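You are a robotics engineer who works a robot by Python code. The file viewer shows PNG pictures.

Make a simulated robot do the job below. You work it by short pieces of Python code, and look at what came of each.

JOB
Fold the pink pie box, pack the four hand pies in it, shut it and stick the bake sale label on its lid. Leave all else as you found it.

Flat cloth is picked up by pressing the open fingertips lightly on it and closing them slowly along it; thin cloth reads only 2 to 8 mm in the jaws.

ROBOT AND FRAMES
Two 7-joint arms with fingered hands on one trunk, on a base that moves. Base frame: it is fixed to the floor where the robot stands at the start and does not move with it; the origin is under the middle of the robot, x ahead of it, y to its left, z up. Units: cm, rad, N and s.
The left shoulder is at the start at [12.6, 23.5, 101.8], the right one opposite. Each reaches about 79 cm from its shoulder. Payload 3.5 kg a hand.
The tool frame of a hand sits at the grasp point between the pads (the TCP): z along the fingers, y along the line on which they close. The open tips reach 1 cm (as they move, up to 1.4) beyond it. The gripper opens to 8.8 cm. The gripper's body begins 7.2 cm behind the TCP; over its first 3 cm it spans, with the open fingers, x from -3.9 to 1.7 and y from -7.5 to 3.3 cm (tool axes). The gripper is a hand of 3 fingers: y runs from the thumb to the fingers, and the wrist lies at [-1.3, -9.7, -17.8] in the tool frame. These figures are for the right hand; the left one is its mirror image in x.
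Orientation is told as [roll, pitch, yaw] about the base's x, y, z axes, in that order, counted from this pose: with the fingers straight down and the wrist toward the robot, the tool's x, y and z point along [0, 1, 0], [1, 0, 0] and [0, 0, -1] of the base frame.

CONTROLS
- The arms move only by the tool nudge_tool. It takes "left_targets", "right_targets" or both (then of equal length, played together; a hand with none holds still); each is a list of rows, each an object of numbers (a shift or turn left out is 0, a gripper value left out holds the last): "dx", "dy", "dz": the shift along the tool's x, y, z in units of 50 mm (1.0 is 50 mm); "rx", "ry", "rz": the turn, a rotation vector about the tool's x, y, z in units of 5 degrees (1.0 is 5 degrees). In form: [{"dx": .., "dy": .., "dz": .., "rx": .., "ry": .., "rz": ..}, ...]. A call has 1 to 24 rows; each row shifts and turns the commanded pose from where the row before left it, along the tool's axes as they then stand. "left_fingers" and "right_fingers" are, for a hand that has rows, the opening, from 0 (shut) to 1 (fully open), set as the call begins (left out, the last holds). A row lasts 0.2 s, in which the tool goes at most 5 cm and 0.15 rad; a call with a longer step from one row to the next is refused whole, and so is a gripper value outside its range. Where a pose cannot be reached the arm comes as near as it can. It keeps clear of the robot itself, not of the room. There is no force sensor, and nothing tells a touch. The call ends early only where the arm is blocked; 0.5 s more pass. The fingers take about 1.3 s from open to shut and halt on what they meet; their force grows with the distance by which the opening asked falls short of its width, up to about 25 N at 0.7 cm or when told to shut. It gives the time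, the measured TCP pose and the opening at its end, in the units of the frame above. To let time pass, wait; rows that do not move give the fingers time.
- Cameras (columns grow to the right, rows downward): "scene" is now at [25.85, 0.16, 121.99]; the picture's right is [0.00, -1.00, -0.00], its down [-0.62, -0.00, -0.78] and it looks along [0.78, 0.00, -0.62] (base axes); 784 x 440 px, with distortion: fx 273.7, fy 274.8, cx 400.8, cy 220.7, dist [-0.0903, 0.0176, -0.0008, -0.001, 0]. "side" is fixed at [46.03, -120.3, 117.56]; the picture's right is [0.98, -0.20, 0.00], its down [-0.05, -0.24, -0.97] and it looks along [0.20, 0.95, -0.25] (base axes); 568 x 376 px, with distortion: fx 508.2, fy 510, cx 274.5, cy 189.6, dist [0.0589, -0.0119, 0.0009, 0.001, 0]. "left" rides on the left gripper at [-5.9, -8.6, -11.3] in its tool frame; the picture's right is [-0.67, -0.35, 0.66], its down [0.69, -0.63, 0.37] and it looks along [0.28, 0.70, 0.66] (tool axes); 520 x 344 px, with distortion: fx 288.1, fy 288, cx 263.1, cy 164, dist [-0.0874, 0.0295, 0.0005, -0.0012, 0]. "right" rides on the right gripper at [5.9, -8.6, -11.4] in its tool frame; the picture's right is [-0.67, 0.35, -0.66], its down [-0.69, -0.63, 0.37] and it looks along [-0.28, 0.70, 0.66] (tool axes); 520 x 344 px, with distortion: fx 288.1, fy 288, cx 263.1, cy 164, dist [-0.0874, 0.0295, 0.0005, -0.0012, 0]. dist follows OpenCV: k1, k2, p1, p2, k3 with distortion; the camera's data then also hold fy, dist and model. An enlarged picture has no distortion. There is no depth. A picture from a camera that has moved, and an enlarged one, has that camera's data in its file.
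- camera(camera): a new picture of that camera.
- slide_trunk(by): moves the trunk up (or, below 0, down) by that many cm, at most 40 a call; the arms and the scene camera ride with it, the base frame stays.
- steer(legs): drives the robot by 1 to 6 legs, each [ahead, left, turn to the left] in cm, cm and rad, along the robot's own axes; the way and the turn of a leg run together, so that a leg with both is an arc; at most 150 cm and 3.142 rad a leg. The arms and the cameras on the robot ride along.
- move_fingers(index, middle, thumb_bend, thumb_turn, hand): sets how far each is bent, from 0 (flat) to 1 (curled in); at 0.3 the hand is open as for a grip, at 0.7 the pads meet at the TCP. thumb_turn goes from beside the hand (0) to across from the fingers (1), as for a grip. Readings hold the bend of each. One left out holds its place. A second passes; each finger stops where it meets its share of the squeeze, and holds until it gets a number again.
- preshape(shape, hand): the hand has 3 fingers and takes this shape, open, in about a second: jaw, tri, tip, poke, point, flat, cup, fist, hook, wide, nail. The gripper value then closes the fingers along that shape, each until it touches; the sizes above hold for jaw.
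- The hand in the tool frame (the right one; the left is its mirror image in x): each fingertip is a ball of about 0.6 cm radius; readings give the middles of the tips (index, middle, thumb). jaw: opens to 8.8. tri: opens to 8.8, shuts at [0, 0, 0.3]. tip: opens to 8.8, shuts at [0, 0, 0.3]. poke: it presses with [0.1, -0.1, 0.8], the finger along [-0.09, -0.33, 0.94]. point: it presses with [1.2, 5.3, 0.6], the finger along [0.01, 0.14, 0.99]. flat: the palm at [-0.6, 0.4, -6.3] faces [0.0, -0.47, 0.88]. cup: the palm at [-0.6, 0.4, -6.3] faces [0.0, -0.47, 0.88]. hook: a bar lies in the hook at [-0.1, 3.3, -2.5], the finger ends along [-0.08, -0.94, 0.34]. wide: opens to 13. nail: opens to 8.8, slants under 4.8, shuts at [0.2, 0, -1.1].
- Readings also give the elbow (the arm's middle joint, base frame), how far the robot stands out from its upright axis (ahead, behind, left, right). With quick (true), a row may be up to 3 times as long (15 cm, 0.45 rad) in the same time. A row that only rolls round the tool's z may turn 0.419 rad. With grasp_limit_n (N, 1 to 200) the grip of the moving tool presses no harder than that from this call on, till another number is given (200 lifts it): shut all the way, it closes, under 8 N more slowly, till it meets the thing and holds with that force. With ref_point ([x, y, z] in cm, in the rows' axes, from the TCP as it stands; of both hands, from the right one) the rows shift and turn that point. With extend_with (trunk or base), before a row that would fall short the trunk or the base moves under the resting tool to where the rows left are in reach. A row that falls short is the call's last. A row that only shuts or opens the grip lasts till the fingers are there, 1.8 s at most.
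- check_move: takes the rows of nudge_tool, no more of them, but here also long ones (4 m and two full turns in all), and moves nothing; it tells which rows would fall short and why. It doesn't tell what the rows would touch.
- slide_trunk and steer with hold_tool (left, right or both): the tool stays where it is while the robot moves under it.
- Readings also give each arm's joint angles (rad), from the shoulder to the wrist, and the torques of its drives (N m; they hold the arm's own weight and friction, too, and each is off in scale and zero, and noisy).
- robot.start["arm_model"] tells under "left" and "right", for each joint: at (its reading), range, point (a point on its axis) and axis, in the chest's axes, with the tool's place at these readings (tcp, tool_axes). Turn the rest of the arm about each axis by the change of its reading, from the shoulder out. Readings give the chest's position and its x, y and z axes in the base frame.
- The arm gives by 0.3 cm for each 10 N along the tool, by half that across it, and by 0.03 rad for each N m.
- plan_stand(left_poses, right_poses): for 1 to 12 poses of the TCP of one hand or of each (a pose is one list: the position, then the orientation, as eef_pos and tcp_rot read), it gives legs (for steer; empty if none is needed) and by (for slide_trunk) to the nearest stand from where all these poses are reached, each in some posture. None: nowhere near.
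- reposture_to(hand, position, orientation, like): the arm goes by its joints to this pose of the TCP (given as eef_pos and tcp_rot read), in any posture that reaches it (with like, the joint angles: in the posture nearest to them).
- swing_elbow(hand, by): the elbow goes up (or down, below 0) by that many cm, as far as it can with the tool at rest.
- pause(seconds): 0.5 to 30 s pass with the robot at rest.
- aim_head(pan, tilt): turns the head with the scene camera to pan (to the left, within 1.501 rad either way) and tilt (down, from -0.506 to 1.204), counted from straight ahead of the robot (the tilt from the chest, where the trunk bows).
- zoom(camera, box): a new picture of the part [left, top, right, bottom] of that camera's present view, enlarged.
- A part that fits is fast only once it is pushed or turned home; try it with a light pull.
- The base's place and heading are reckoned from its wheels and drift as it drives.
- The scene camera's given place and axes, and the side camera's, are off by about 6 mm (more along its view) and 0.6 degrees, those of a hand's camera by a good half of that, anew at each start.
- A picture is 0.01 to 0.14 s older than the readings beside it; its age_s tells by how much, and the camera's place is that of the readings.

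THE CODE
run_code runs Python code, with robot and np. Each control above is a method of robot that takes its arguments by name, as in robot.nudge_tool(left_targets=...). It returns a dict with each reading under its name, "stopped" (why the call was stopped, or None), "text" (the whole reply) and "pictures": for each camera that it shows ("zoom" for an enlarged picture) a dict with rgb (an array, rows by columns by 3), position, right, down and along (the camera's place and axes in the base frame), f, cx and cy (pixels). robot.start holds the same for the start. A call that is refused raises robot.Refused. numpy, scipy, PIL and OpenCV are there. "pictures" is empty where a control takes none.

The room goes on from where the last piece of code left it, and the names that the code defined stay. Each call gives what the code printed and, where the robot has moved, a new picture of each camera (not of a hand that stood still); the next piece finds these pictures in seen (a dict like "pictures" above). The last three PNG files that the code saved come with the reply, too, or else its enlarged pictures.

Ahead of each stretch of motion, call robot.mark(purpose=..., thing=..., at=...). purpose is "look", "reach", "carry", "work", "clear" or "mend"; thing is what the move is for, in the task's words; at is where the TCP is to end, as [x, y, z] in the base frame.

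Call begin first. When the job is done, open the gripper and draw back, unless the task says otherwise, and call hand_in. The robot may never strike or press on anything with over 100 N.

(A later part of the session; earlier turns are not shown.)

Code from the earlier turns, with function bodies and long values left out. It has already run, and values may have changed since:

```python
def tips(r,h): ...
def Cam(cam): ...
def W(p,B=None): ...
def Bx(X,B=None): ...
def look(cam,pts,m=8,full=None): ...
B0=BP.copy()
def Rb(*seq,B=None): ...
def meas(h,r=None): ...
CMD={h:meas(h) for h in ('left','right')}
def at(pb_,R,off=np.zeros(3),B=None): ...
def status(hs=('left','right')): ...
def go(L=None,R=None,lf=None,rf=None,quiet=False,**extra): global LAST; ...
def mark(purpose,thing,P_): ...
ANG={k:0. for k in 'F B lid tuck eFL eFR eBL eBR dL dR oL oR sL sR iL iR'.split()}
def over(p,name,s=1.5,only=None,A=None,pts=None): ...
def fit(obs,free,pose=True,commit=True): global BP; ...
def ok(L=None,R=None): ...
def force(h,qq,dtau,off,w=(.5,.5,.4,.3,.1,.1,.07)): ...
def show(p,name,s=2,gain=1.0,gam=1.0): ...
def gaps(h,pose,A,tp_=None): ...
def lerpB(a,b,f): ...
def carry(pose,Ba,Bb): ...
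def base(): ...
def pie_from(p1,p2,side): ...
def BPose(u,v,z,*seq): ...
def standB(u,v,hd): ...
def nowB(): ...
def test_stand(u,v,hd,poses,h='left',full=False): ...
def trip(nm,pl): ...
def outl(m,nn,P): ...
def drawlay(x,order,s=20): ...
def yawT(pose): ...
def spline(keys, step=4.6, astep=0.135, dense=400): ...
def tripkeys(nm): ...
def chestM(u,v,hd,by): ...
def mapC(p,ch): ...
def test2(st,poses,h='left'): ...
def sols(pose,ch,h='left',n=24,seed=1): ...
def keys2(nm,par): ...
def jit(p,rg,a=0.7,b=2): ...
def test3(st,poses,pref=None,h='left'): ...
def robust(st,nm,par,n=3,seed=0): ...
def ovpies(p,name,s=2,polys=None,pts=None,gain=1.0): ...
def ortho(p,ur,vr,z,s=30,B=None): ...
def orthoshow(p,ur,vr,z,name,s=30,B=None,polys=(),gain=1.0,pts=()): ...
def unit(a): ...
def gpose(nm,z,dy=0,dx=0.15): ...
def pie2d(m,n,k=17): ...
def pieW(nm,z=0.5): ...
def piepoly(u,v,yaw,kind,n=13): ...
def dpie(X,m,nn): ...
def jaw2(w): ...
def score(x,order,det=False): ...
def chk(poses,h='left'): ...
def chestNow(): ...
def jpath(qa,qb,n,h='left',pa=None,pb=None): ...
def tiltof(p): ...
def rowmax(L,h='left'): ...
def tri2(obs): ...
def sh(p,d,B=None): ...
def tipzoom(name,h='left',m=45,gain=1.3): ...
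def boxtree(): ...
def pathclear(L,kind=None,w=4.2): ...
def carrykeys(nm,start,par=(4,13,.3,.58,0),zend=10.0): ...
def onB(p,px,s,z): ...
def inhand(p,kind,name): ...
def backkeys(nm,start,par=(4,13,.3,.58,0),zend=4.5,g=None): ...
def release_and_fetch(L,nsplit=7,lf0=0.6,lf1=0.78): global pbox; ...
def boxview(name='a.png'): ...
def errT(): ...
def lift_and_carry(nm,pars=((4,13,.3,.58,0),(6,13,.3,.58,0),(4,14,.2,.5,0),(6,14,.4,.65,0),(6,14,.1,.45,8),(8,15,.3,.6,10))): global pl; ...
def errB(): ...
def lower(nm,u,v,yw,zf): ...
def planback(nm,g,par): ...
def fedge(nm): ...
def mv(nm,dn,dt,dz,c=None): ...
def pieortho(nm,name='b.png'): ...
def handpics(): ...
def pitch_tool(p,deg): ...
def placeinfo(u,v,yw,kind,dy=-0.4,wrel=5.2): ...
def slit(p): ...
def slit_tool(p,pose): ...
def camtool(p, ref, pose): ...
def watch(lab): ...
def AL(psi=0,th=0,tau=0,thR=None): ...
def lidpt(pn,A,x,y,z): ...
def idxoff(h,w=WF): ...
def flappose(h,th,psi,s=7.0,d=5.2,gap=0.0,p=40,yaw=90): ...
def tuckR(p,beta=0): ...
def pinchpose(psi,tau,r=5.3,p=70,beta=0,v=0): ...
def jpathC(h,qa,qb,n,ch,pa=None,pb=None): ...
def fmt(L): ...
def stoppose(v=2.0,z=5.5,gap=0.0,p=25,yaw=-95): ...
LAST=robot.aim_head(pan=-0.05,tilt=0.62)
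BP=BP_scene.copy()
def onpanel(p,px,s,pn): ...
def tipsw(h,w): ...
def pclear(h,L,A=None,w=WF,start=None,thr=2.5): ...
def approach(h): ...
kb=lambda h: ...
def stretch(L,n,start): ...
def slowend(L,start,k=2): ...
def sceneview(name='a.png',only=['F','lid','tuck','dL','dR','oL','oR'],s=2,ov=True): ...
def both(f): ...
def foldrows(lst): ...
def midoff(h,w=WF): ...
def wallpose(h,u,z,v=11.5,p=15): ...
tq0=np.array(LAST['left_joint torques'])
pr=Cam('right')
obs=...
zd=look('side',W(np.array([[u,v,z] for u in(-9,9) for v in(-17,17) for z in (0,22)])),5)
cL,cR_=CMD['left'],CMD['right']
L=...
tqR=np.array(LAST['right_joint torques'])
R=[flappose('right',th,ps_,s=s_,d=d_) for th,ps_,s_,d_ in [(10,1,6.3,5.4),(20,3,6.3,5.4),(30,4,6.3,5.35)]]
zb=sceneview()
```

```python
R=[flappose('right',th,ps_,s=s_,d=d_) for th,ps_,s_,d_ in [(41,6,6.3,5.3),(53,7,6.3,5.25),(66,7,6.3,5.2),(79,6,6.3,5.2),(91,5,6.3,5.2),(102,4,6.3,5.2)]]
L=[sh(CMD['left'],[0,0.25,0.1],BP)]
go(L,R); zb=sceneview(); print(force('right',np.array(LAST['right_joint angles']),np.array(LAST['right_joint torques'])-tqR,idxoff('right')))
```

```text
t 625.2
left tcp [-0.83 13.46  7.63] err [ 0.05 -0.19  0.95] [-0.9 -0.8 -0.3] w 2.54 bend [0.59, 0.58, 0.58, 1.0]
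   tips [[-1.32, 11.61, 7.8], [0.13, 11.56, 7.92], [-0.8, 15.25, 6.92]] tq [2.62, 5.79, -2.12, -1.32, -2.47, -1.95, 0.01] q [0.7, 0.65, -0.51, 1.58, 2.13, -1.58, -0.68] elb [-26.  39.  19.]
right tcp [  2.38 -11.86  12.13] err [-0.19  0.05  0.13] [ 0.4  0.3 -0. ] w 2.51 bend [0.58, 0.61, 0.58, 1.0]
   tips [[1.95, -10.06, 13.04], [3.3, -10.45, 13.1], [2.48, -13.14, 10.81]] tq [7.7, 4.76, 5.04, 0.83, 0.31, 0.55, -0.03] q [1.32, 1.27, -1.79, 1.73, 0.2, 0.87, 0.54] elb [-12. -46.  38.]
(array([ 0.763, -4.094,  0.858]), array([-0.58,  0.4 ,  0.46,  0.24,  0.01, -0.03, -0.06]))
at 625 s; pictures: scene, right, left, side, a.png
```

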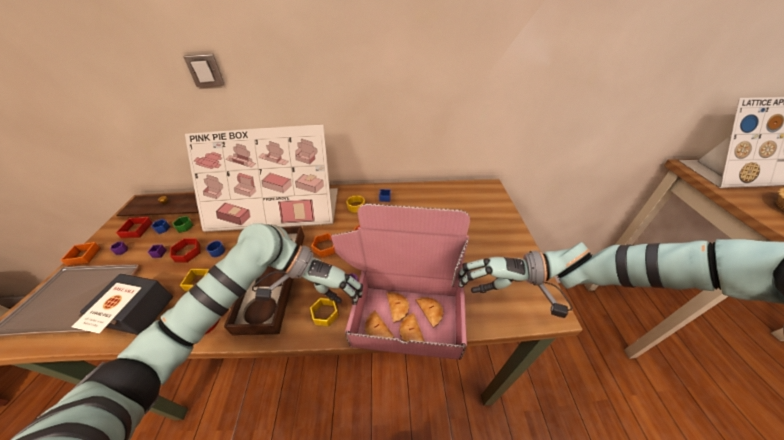

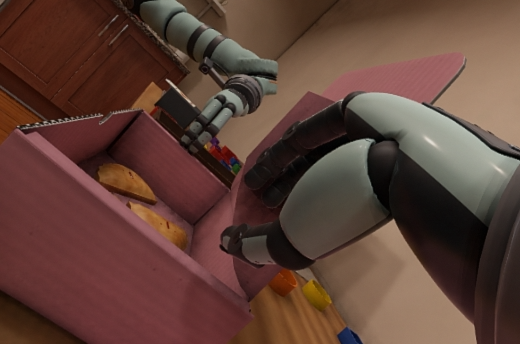

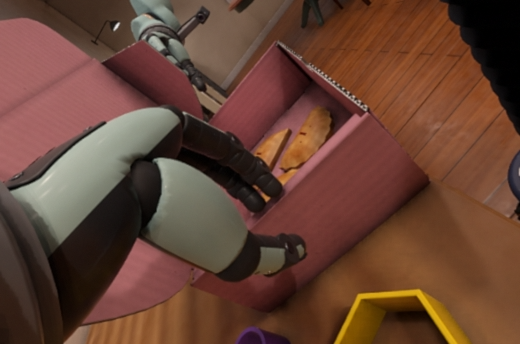

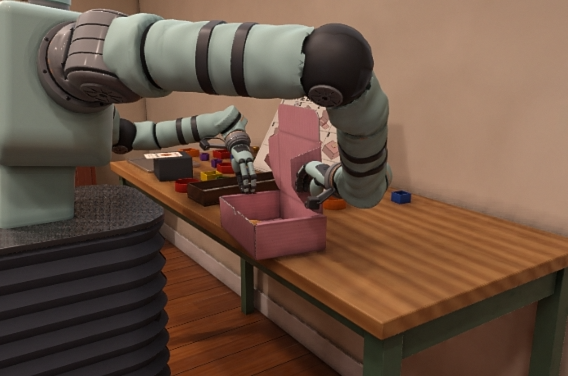

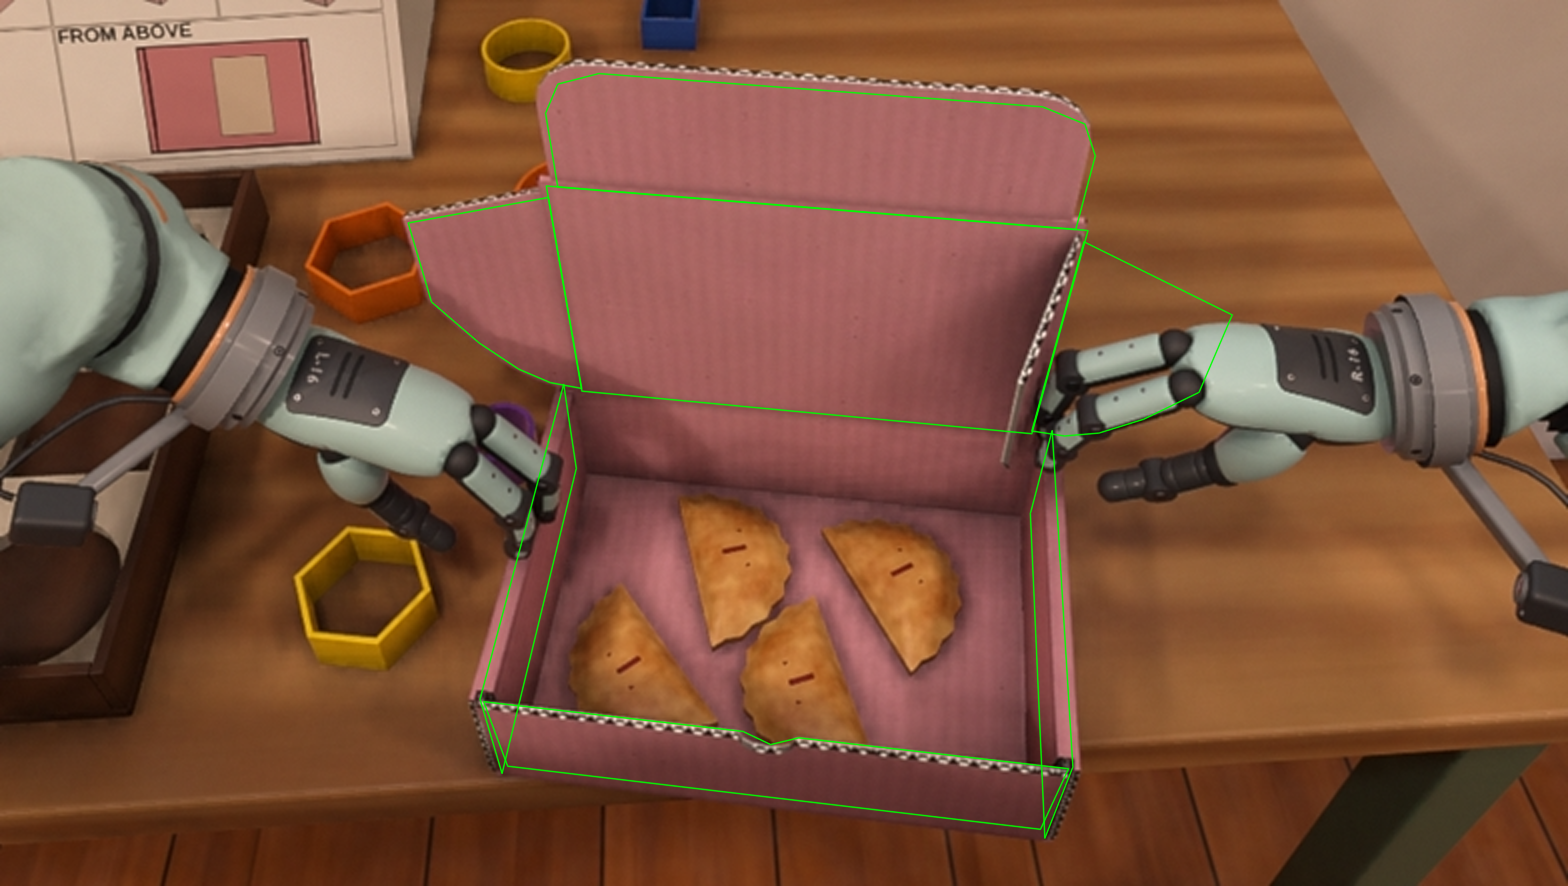

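```python
def pinchwall(u,z,v=-11.55,yaw=90): return at([u,v,z],Rb('z',yaw),[0,0,0.3])
c=CMD['right']
R=spline([c,flappose('right',85,3,s=6.3,d=5.6,gap=0.4),at([0.2,-13.6,12.6],Rb('y',-32,'z',90),idxoff('right')),at([-2.6,-12.0,10.6],Rb('y',-14,'z',90),idxoff('right')),pinchwall(-3,9.0)],step=2.2)
print(len(R),chk(R+[pinchwall(-3,5.8)],'right'),[Bx(p[0]).round(1).tolist() for p in R])
print(pclear('right',R,AL(1,2,thR=55),3.0),gaps('right',pinchwall(-3,5.8),AL(1,2,thR=55),tipsw('right',0.9)))
R2_=spline([c,flappose('right',80,3,s=6.3,d=5.3,gap=0.2),flappose('right',58,1,s=6.3,d=5.4,gap=0.3),at([-0.8,-15.3,12.0],Rb('y',-30,'z',90),idxoff('right')),at([-3.0,-11.8,10.4],Rb('y',-12,'z',90),idxoff('right')),pinchwall(-3,9.0)],step=2.4)
print(len(R2_),chk(R2_+[pinchwall(-3,5.8)],'right'),pclear('right',R2_,AL(1,2,thR=55),3.0))
```

```text
7 ok [[2.4, -13.8, 12.1], [1.2, -15.2, 12.0], [-0.1, -15.0, 11.7], [-1.3, -14.4, 11.1], [-2.1, -13.8, 10.4], [-2.7, -12.8, 9.9], [-3.0, -11.6, 9.3]]
[(0, -0.6, 'middle/dR'), (1, -0.5, 'middle/dR'), (2, -0.4, 'middle/dR'), (3, 0.8, 'middle/dR'), (4, 1.5, 'palm/dR'), (5, 2.0, 'palm/dR'), (6, 2.0, 'middle/iR')] {'middle/iR': 0.21, 'index/iR': 0.24, 'thumb/oR': 0.25, 'thumb/sR': 0.44, 'middle/sR': 0.6, 'index/sR': 0.61, 'flange/dR': 0.97}
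8 ok [(0, -0.6, 'middle/dR'), (1, -0.5, 'middle/dR'), (2, 0.0, 'index/dR'), (3, 0.3, 'middle/dR'), (4, 1.2, 'middle/dR'), (5, 2.0, 'palm/dR'), (6, 2.2, 'palm/dR'), (7, 2.0, 'flange/dR')]
at 625 s; pictures: scene, side
```

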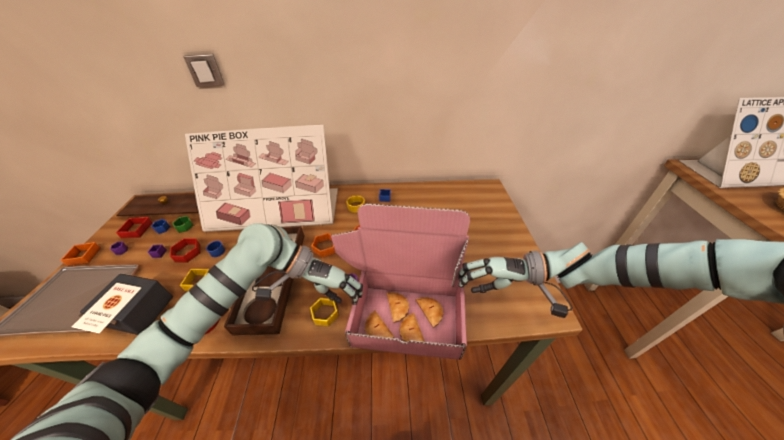

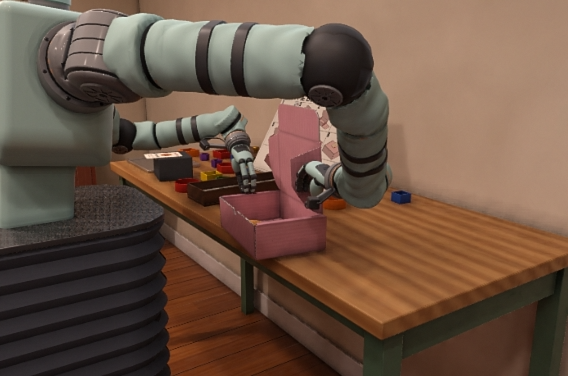

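```python
R=spline([c,flappose('right',80,3,s=6.3,d=5.3,gap=0.2),flappose('right',58,1,s=6.3,d=5.4,gap=0.3),at([-1.0,-15.3,12.0],Rb('y',-30,'z',90),idxoff('right')),at([-3.9,-11.4,10.4],Rb('y',-12,'z',90),idxoff('right')),pinchwall(-3.8,8.8)],step=2.4)
mark('mend','pie box',pinchwall(-3.8,5.8)[0]); go(None,R,rf=0.36); zb=sceneview()
pr=Cam('right'); orthoshow(pr,(-9,9),(-17,-5),7.25,'c.png',45,B=BP,gain=1.4,pts=tips(LAST,'right'))
```

```text
t 627.4
left tcp [-0.85 13.47  7.62] err [ 0.03 -0.19  0.94] [-1.  -0.8 -0.3] w 2.61 bend [0.59, 0.58, 0.58, 1.0]
   tips [[-1.34, 11.62, 7.79], [0.1, 11.56, 7.91], [-0.82, 15.25, 6.91]] tq [2.33, 6.71, -1.62, -1.67, -2.63, -2.0, 0.0] q [0.7, 0.65, -0.51, 1.57, 2.13, -1.58, -0.69] elb [-26.  38.  19.]
right tcp [ -3.93 -11.63   9.34] err [-0.13 -0.08  0.24] [-0.1 -0.1 -0. ] w 3.19 bend [0.56, 0.56, 0.55, 1.0]
   tips [[-4.39, -9.54, 9.07], [-3.05, -9.53, 9.06], [-3.91, -13.88, 9.21]] tq [7.31, 2.43, 3.51, -0.18, 0.0, 0.11, -0.09] q [1.99, 1.05, -2.42, 2.11, 0.07, 0.1, 1.3] elb [ -8. -37.  51.]
at 627 s; pictures: scene, right, side, a.png, c.png
```

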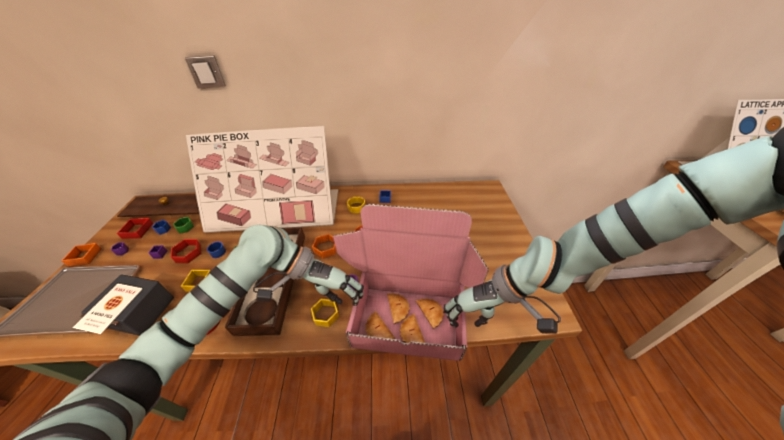

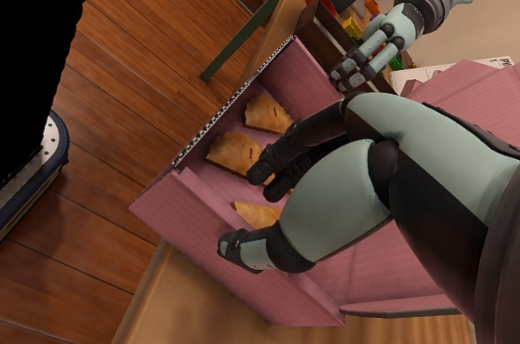

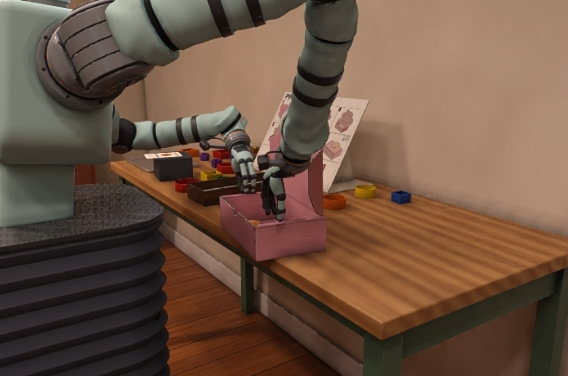

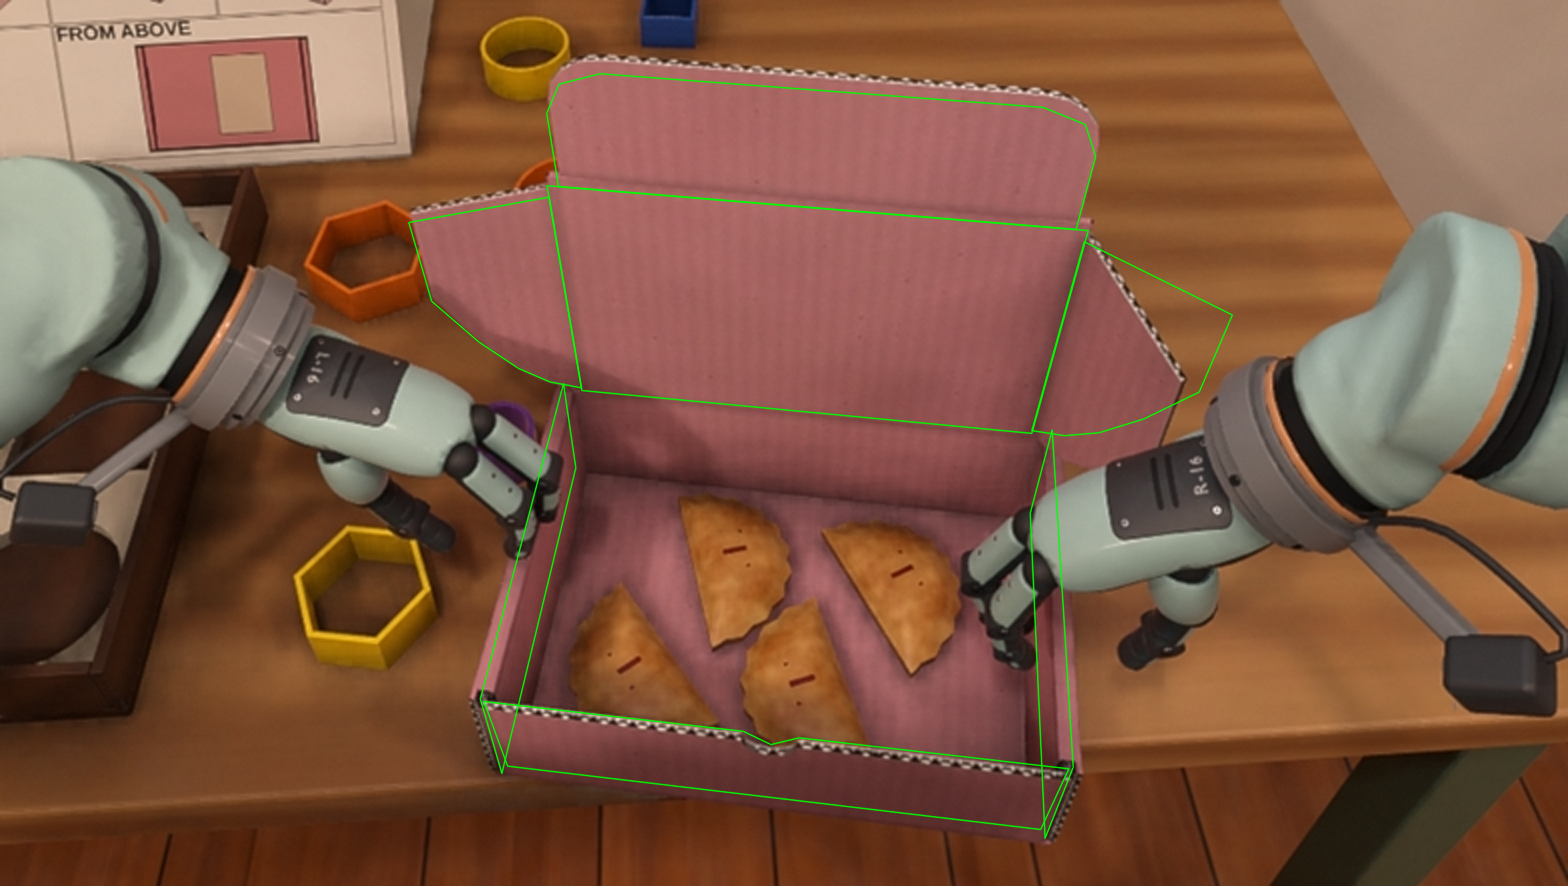

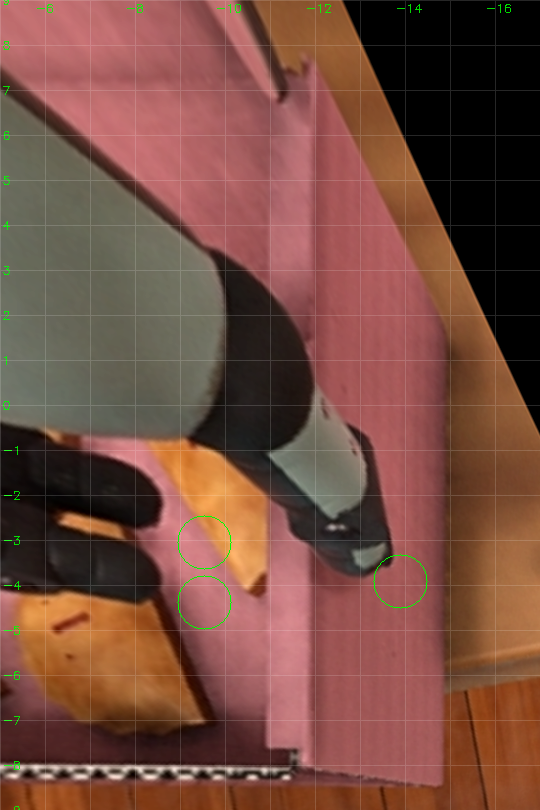

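```python
ANG.update(lid=1.5,dR=52,dL=2.4)
R=[pinchwall(-3.7,7.2,-11.3),pinchwall(-3.7,5.6,-11.3)]
BT=np.r_[W([-6.7,12.2,0],B0),B0[3]+np.radians(-1.0)]
Rd=[carry(R[-1],BP,lerpB(BP,BT,s)) for s in (0.2,0.45,0.7,0.9,1.0)]
print(chk(R+Rd+[sh(Rd[-1],[0,0,-1])],'right'))
go(None,R,quiet=True); go(None,[R[-1]]*3,rf=0.0); print(LAST['right_fingertips'])
z_=tipzoom('a.png','right',60,1.5)
```

```text
ok
t 630.3
left tcp [-0.8  13.38  7.73] err [ 0.09 -0.27  1.05] [-1.  -0.8 -0.3] w 2.55 bend [0.6, 0.59, 0.58, 1.0]
   tips [[-1.33, 11.76, 7.9], [0.1, 11.54, 7.94], [-0.77, 15.17, 7.02]] tq [2.5, 7.12, -1.79, -1.98, -2.75, -2.23, 0.03] q [0.7, 0.65, -0.51, 1.57, 2.13, -1.58, -0.69] elb [-26.  38.  19.]
right tcp [ -3.77 -11.27   6.21] err [-0.07  0.03  0.31] [-0.1 -0.1 -0. ] w 0.48 bend [0.7, 0.7, 0.66, 1.0]
   tips [[-4.25, -10.71, 5.88], [-3.06, -10.57, 5.96], [-3.78, -12.29, 6.09]] tq [7.62, 2.0, 3.17, 0.37, 0.07, 0.5, 0.05] q [1.86, 1.01, -2.35, 2.05, 0.07, 0.07, 1.27] elb [ -7. -37.  47.]
[[0.48, 0.56, 0.33], [-0.71, 0.7, 0.25], [0.01, -1.02, 0.12]]
at 630 s; pictures: scene, right, side, a.png
```

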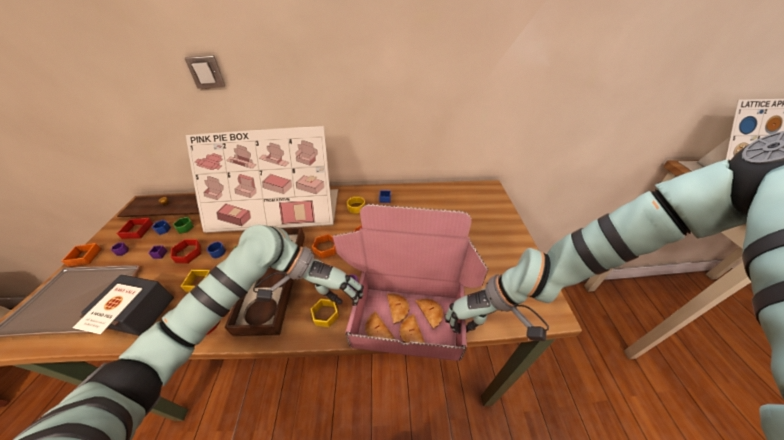

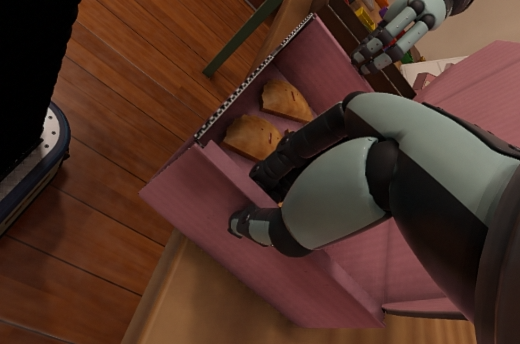

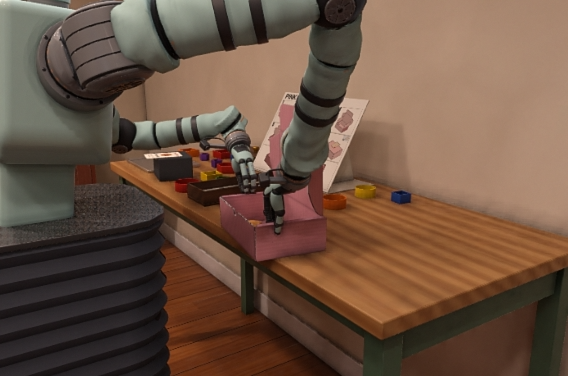

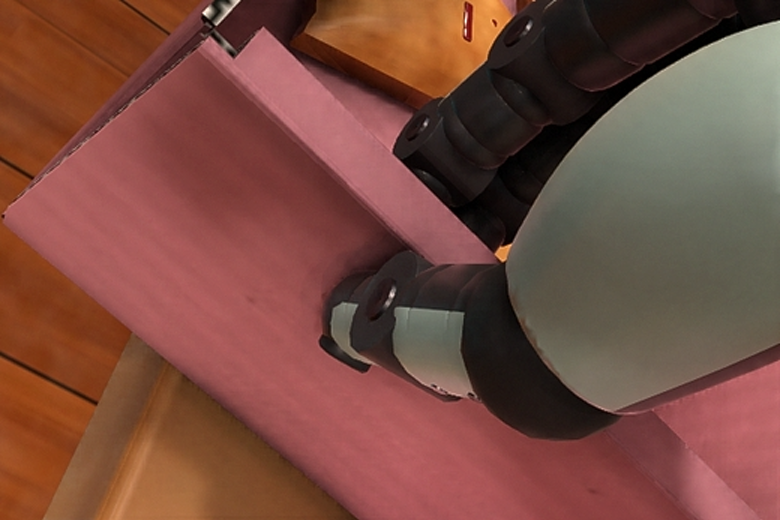

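```python
BPold_=BP.copy(); cL=CMD['left']; cR_=CMD['right']
Rd=[cR_,cR_]+[carry(cR_,BPold_,lerpB(BPold_,BT,s)) for s in (0.15,0.4,0.65,0.88,1.0)]
BP=BT.copy()
preL=flappose('left',0,0,d=10.0,gap=-3.2,s=6.5)
L=[sh(cL,[0,0,1.3]),sh(cL,[0,0.5,3.0])]; L=L+stretch(spline([L[-1],preL]),5,L[-1])
print(ok(L,Rd),rowmax(L),pclear('left',L,AL(1,2,thR=52)))
mark('mend','pie box',Rd[-1][0]); go(L,Rd); zb=sceneview()
```

```text
check n=7: every row is in reach
True (2.35, 0.092) [(0, -0.4, 'middle/oL'), (1, 1.0, 'middle/iL'), (5, 2.2, 'middle/dL'), (6, 2.4, 'middle/dL')]
t 633.0
left tcp [ 5.93 22.45 12.75] err [0.16 0.17 0.19] [ 0.  -0.2 -0.3] w 2.4 bend [0.58, 0.59, 0.59, 1.0]
   tips [[5.42, 20.78, 13.65], [6.83, 20.85, 13.68], [5.95, 23.79, 11.38]] tq [11.98, 7.82, 3.79, 3.24, 0.49, 0.27, 0.11] q [0.76, 0.66, -0.27, 1.08, 2.64, -1.79, -0.94] elb [-22.  42.  21.]
right tcp [ -3.67 -11.3    6.02] err [0.03 0.   0.12] [0.  0.  0.2] w 0.41 bend [0.7, 0.7, 0.66, 1.0]
   tips [[-4.15, -10.74, 5.69], [-3.08, -10.68, 5.7], [-3.73, -12.34, 5.77]] tq [8.55, 2.38, 2.83, -0.73, 0.1, 0.15, 0.03] q [1.87, 0.93, -2.35, 1.79, -0.05, 0.4, 1.15] elb [-15. -34.  47.]
at 633 s; pictures: scene, right, left, side, a.png
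```

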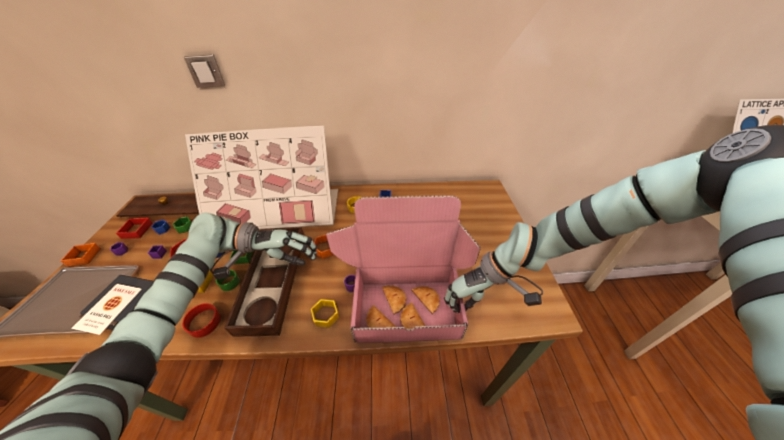

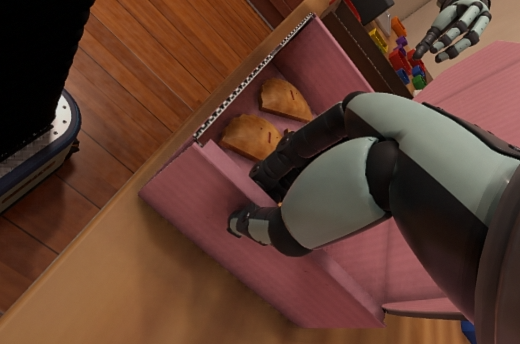

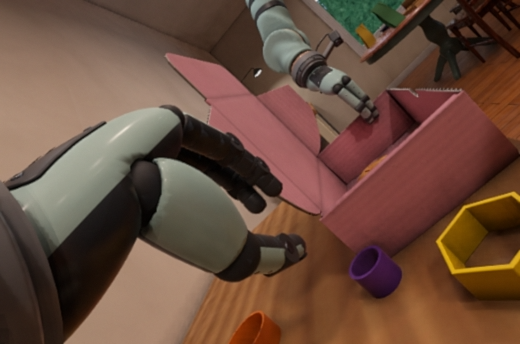

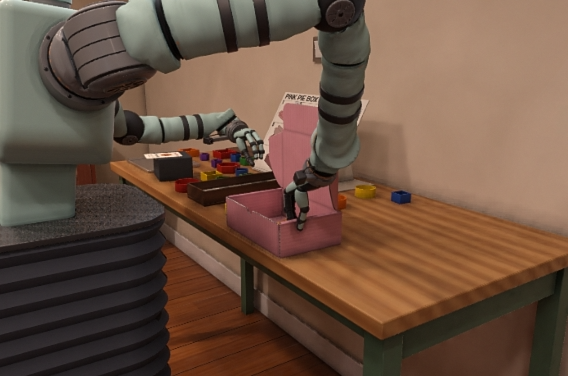

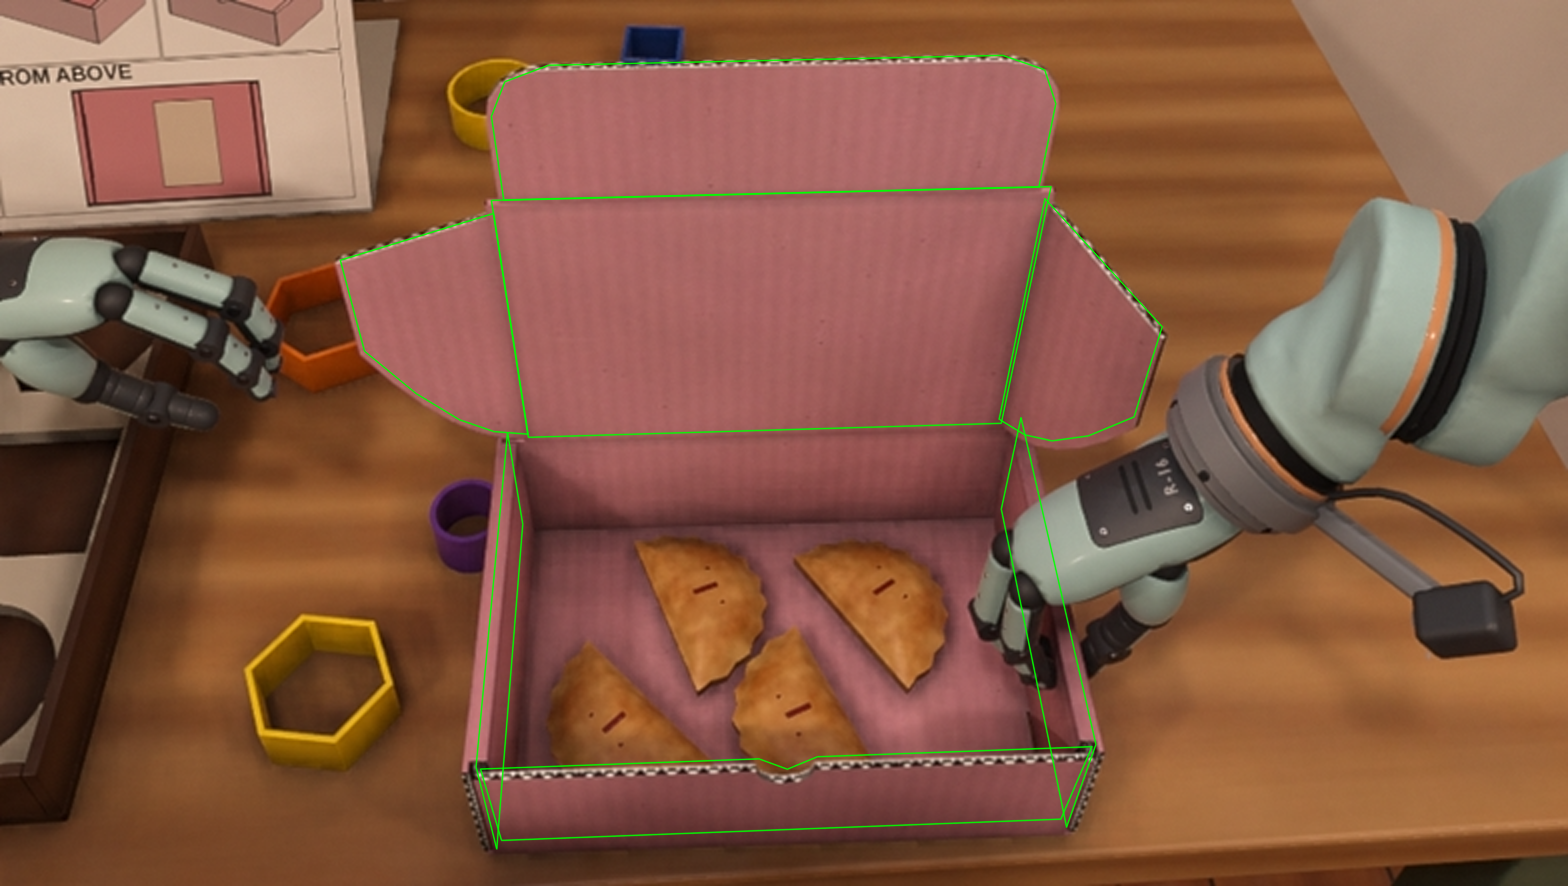

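```python
BP=BP.copy(); BP[:3]=W([-0.15,0,0]); tqR=np.array(LAST['right_joint torques'])
L=spline([CMD['left'],flappose('left',0,1,d=8.8,gap=1.2,s=6.3),flappose('left',0,1,d=5.5,gap=0.6,s=6.3)],step=2.0)
cR_=CMD['right']; R=[sh(cR_,[0,0,-z]) for z in (0.3,0.6,0.9)]
print(len(L),ok(L,R),pclear('left',L,AL(1.5,2.4,thR=52)))
mark('reach','pie box dust flaps',L[-1][0]); go(L,R); print(LAST['right_fingertips'])
print(force('right',np.array(LAST['right_joint angles']),np.array(LAST['right_joint torques'])-tqR,[0,0,0.3])); tqL=np.array(LAST['left_joint torques'])
```

```text
check n=4: every row is in reach
4 True [(2, 2.1, 'index/dL'), (3, 0.9, 'index/dL')]
t 635.0
left tcp [ 9.39 17.94 12.45] err [-0.07  0.16  0.1 ] [ 0.1 -0.3 -0.1] w 2.4 bend [0.58, 0.59, 0.59, 1.0]
   tips [[8.88, 16.26, 13.34], [10.29, 16.34, 13.38], [9.41, 19.28, 11.08]] tq [14.62, 5.84, 3.01, 3.51, 0.56, 0.19, 0.07] q [0.9, 0.52, -0.24, 0.88, 2.52, -1.8, -0.96] elb [-18.  37.  21.]
right tcp [ -3.57 -11.07   5.83] err [-0.02  0.23  0.83] [-0.1 -0.   0.2] w 0.32 bend [0.7, 0.7, 0.66, 1.0]
   tips [[-4.16, -10.47, 5.6], [-2.44, -10.43, 5.51], [-3.57, -12.02, 5.69]] tq [4.24, 0.66, -0.21, -0.96, -0.46, -0.98, -0.28] q [1.87, 0.93, -2.35, 1.8, -0.05, 0.4, 1.15] elb [-14. -34.  46.]
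[[0.58, 0.6, 0.23], [-1.14, 0.64, 0.32], [0.0, -0.95, 0.14]]
(array([-2.762, -1.306, 15.493]), array([ 0.48,  0.02, -0.05,  0.39, -0.05, -0.03, -0.12]))
at 635 s; pictures: scene, left, side
```

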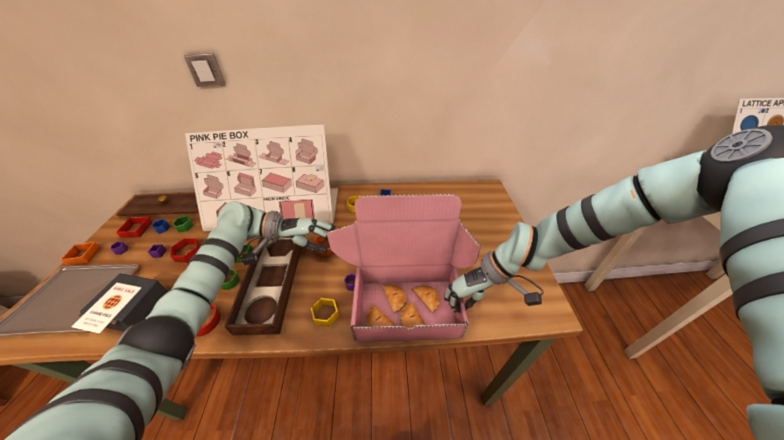

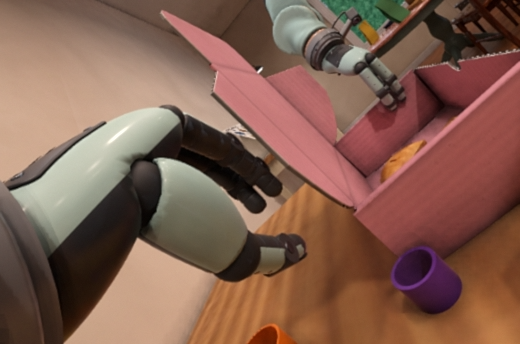

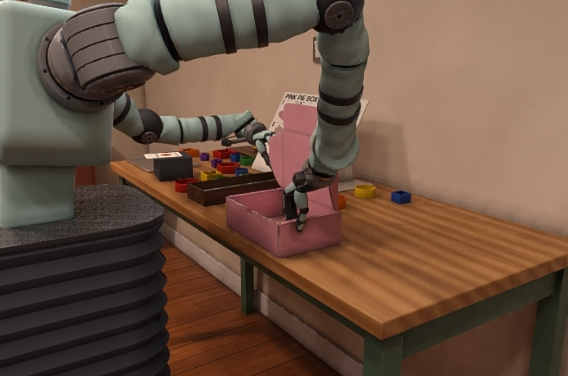

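```python
L=[flappose('left',th,ps_,s=s_,d=d_) for th,ps_,s_,d_ in [(0,1,6.3,5.45),(8,2,6.3,5.45),(18,4,6.3,5.4),(29,5,6.3,5.35)]]
R=[sh(CMD['right'],[0,0,-0.35])]
mark('work','pie box dust flaps',flappose('left',102,2)[0]); go(L,R); zb=sceneview()
print(force('right',np.array(LAST['right_joint angles']),np.array(LAST['right_joint torques'])-tqR,[0,0,0.3]))
print(force('left',np.array(LAST['left_joint angles']),np.array(LAST['left_joint torques'])-tqL,idxoff('left')))
```

```text
t 636.2
left tcp [ 5.78 17.54 12.4 ] err [0.04 0.23 0.24] [-0.1 -0.3 -0. ] w 2.54 bend [0.61, 0.59, 0.59, 1.0]
   tips [[5.3, 16.15, 13.28], [6.69, 15.94, 13.33], [5.8, 18.88, 11.03]] tq [12.74, 4.64, 2.7, 4.0, 0.78, -0.01, 0.16] q [0.75, 0.56, -0.23, 1.16, 2.48, -1.71, -0.89] elb [-22.  40.  19.]
right tcp [ -3.7  -11.1    5.65] err [-0.15  0.2   1.  ] [ 0.1 -0.1  0.1] w 0.32 bend [0.71, 0.7, 0.66, 1.0]
   tips [[-4.34, -10.48, 5.49], [-2.56, -10.46, 5.33], [-3.7, -12.05, 5.51]] tq [2.82, -0.58, -1.09, -0.73, -0.55, -1.25, -0.25] q [1.86, 0.93, -2.35, 1.79, -0.05, 0.39, 1.15] elb [-14. -33.  47.]
(array([-3.259, -2.905, 21.03 ]), array([ 0.77, -0.19, -0.23,  0.45, -0.05, -0.07, -0.05]))
(array([ 2.684,  1.225, -0.018]), array([-1.5 , -0.32,  0.41,  0.01,  0.04,  0.09,  0.04]))
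at 636 s; pictures: scene, left, side, a.png
```

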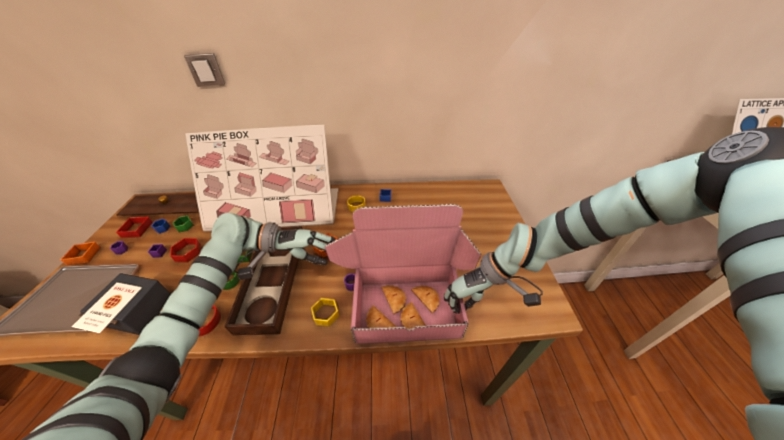

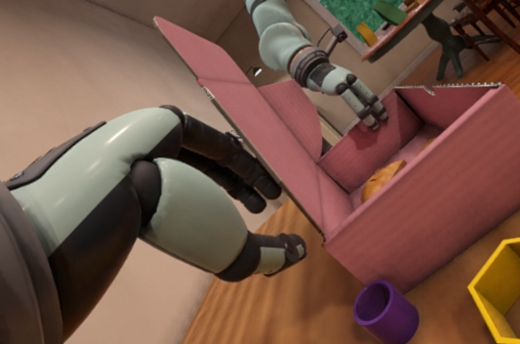

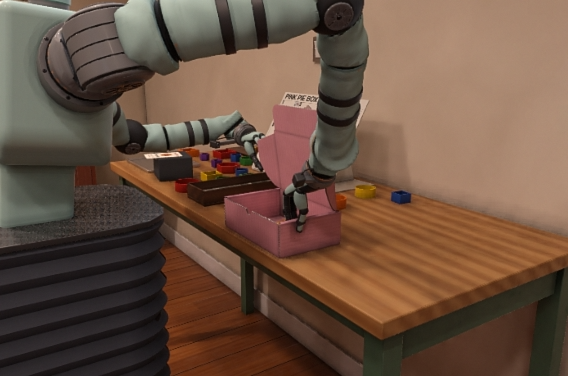

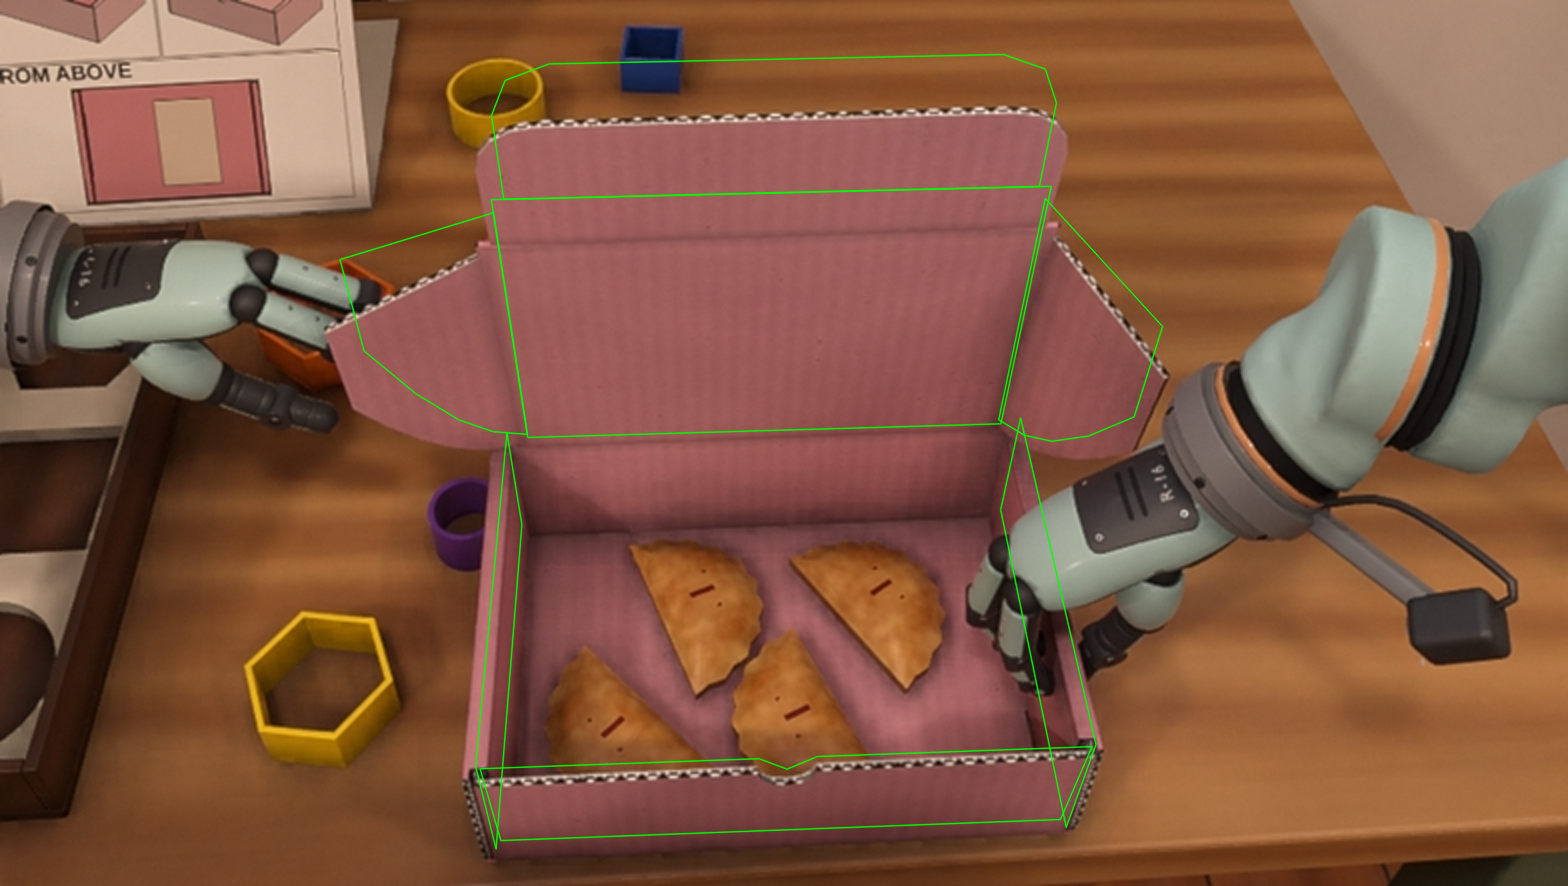

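```python
L=[flappose('left',th,ps_,s=s_,d=d_) for th,ps_,s_,d_ in [(40,7,6.3,5.35),(52,8,6.3,5.3),(65,8,6.3,5.2),(78,7,6.3,5.2),(91,6,6.3,5.2),(103,5,6.3,5.2)]]
go(L); zb=sceneview()
print(force('left',np.array(LAST['left_joint angles']),np.array(LAST['left_joint torques'])-tqL,idxoff('left')))
```

```text
t 637.8
left tcp [ 2.45 11.94 11.99] err [-0.02  0.13  0.08] [-0.2 -0.2 -0. ] w 2.48 bend [0.59, 0.61, 0.59, 1.0]
   tips [[2.0, 10.36, 12.9], [3.29, 10.52, 12.87], [2.47, 13.28, 10.61]] tq [12.09, 3.15, 2.6, 4.33, 0.61, 0.41, 0.11] q [0.65, 0.49, -0.26, 1.39, 2.33, -1.54, -0.84] elb [-24.  38.  16.]
right tcp [ -3.71 -11.15   5.64] err [-0.16  0.15  0.99] [ 0.1 -0.1  0.1] w 0.32 bend [0.71, 0.7, 0.66, 1.0]
   tips [[-4.35, -10.53, 5.48], [-2.57, -10.51, 5.32], [-3.71, -12.1, 5.5]] tq [2.8, -0.27, -0.52, -0.45, -0.5, -0.87, -0.27] q [1.86, 0.93, -2.35, 1.79, -0.05, 0.39, 1.15] elb [-14. -33.  47.]
(array([0.272, 4.728, 1.128]), array([-2.66, -0.75,  0.89,  0.38, -0.01,  0.15,  0.04]))
at 638 s; pictures: scene, left, side, a.png
```

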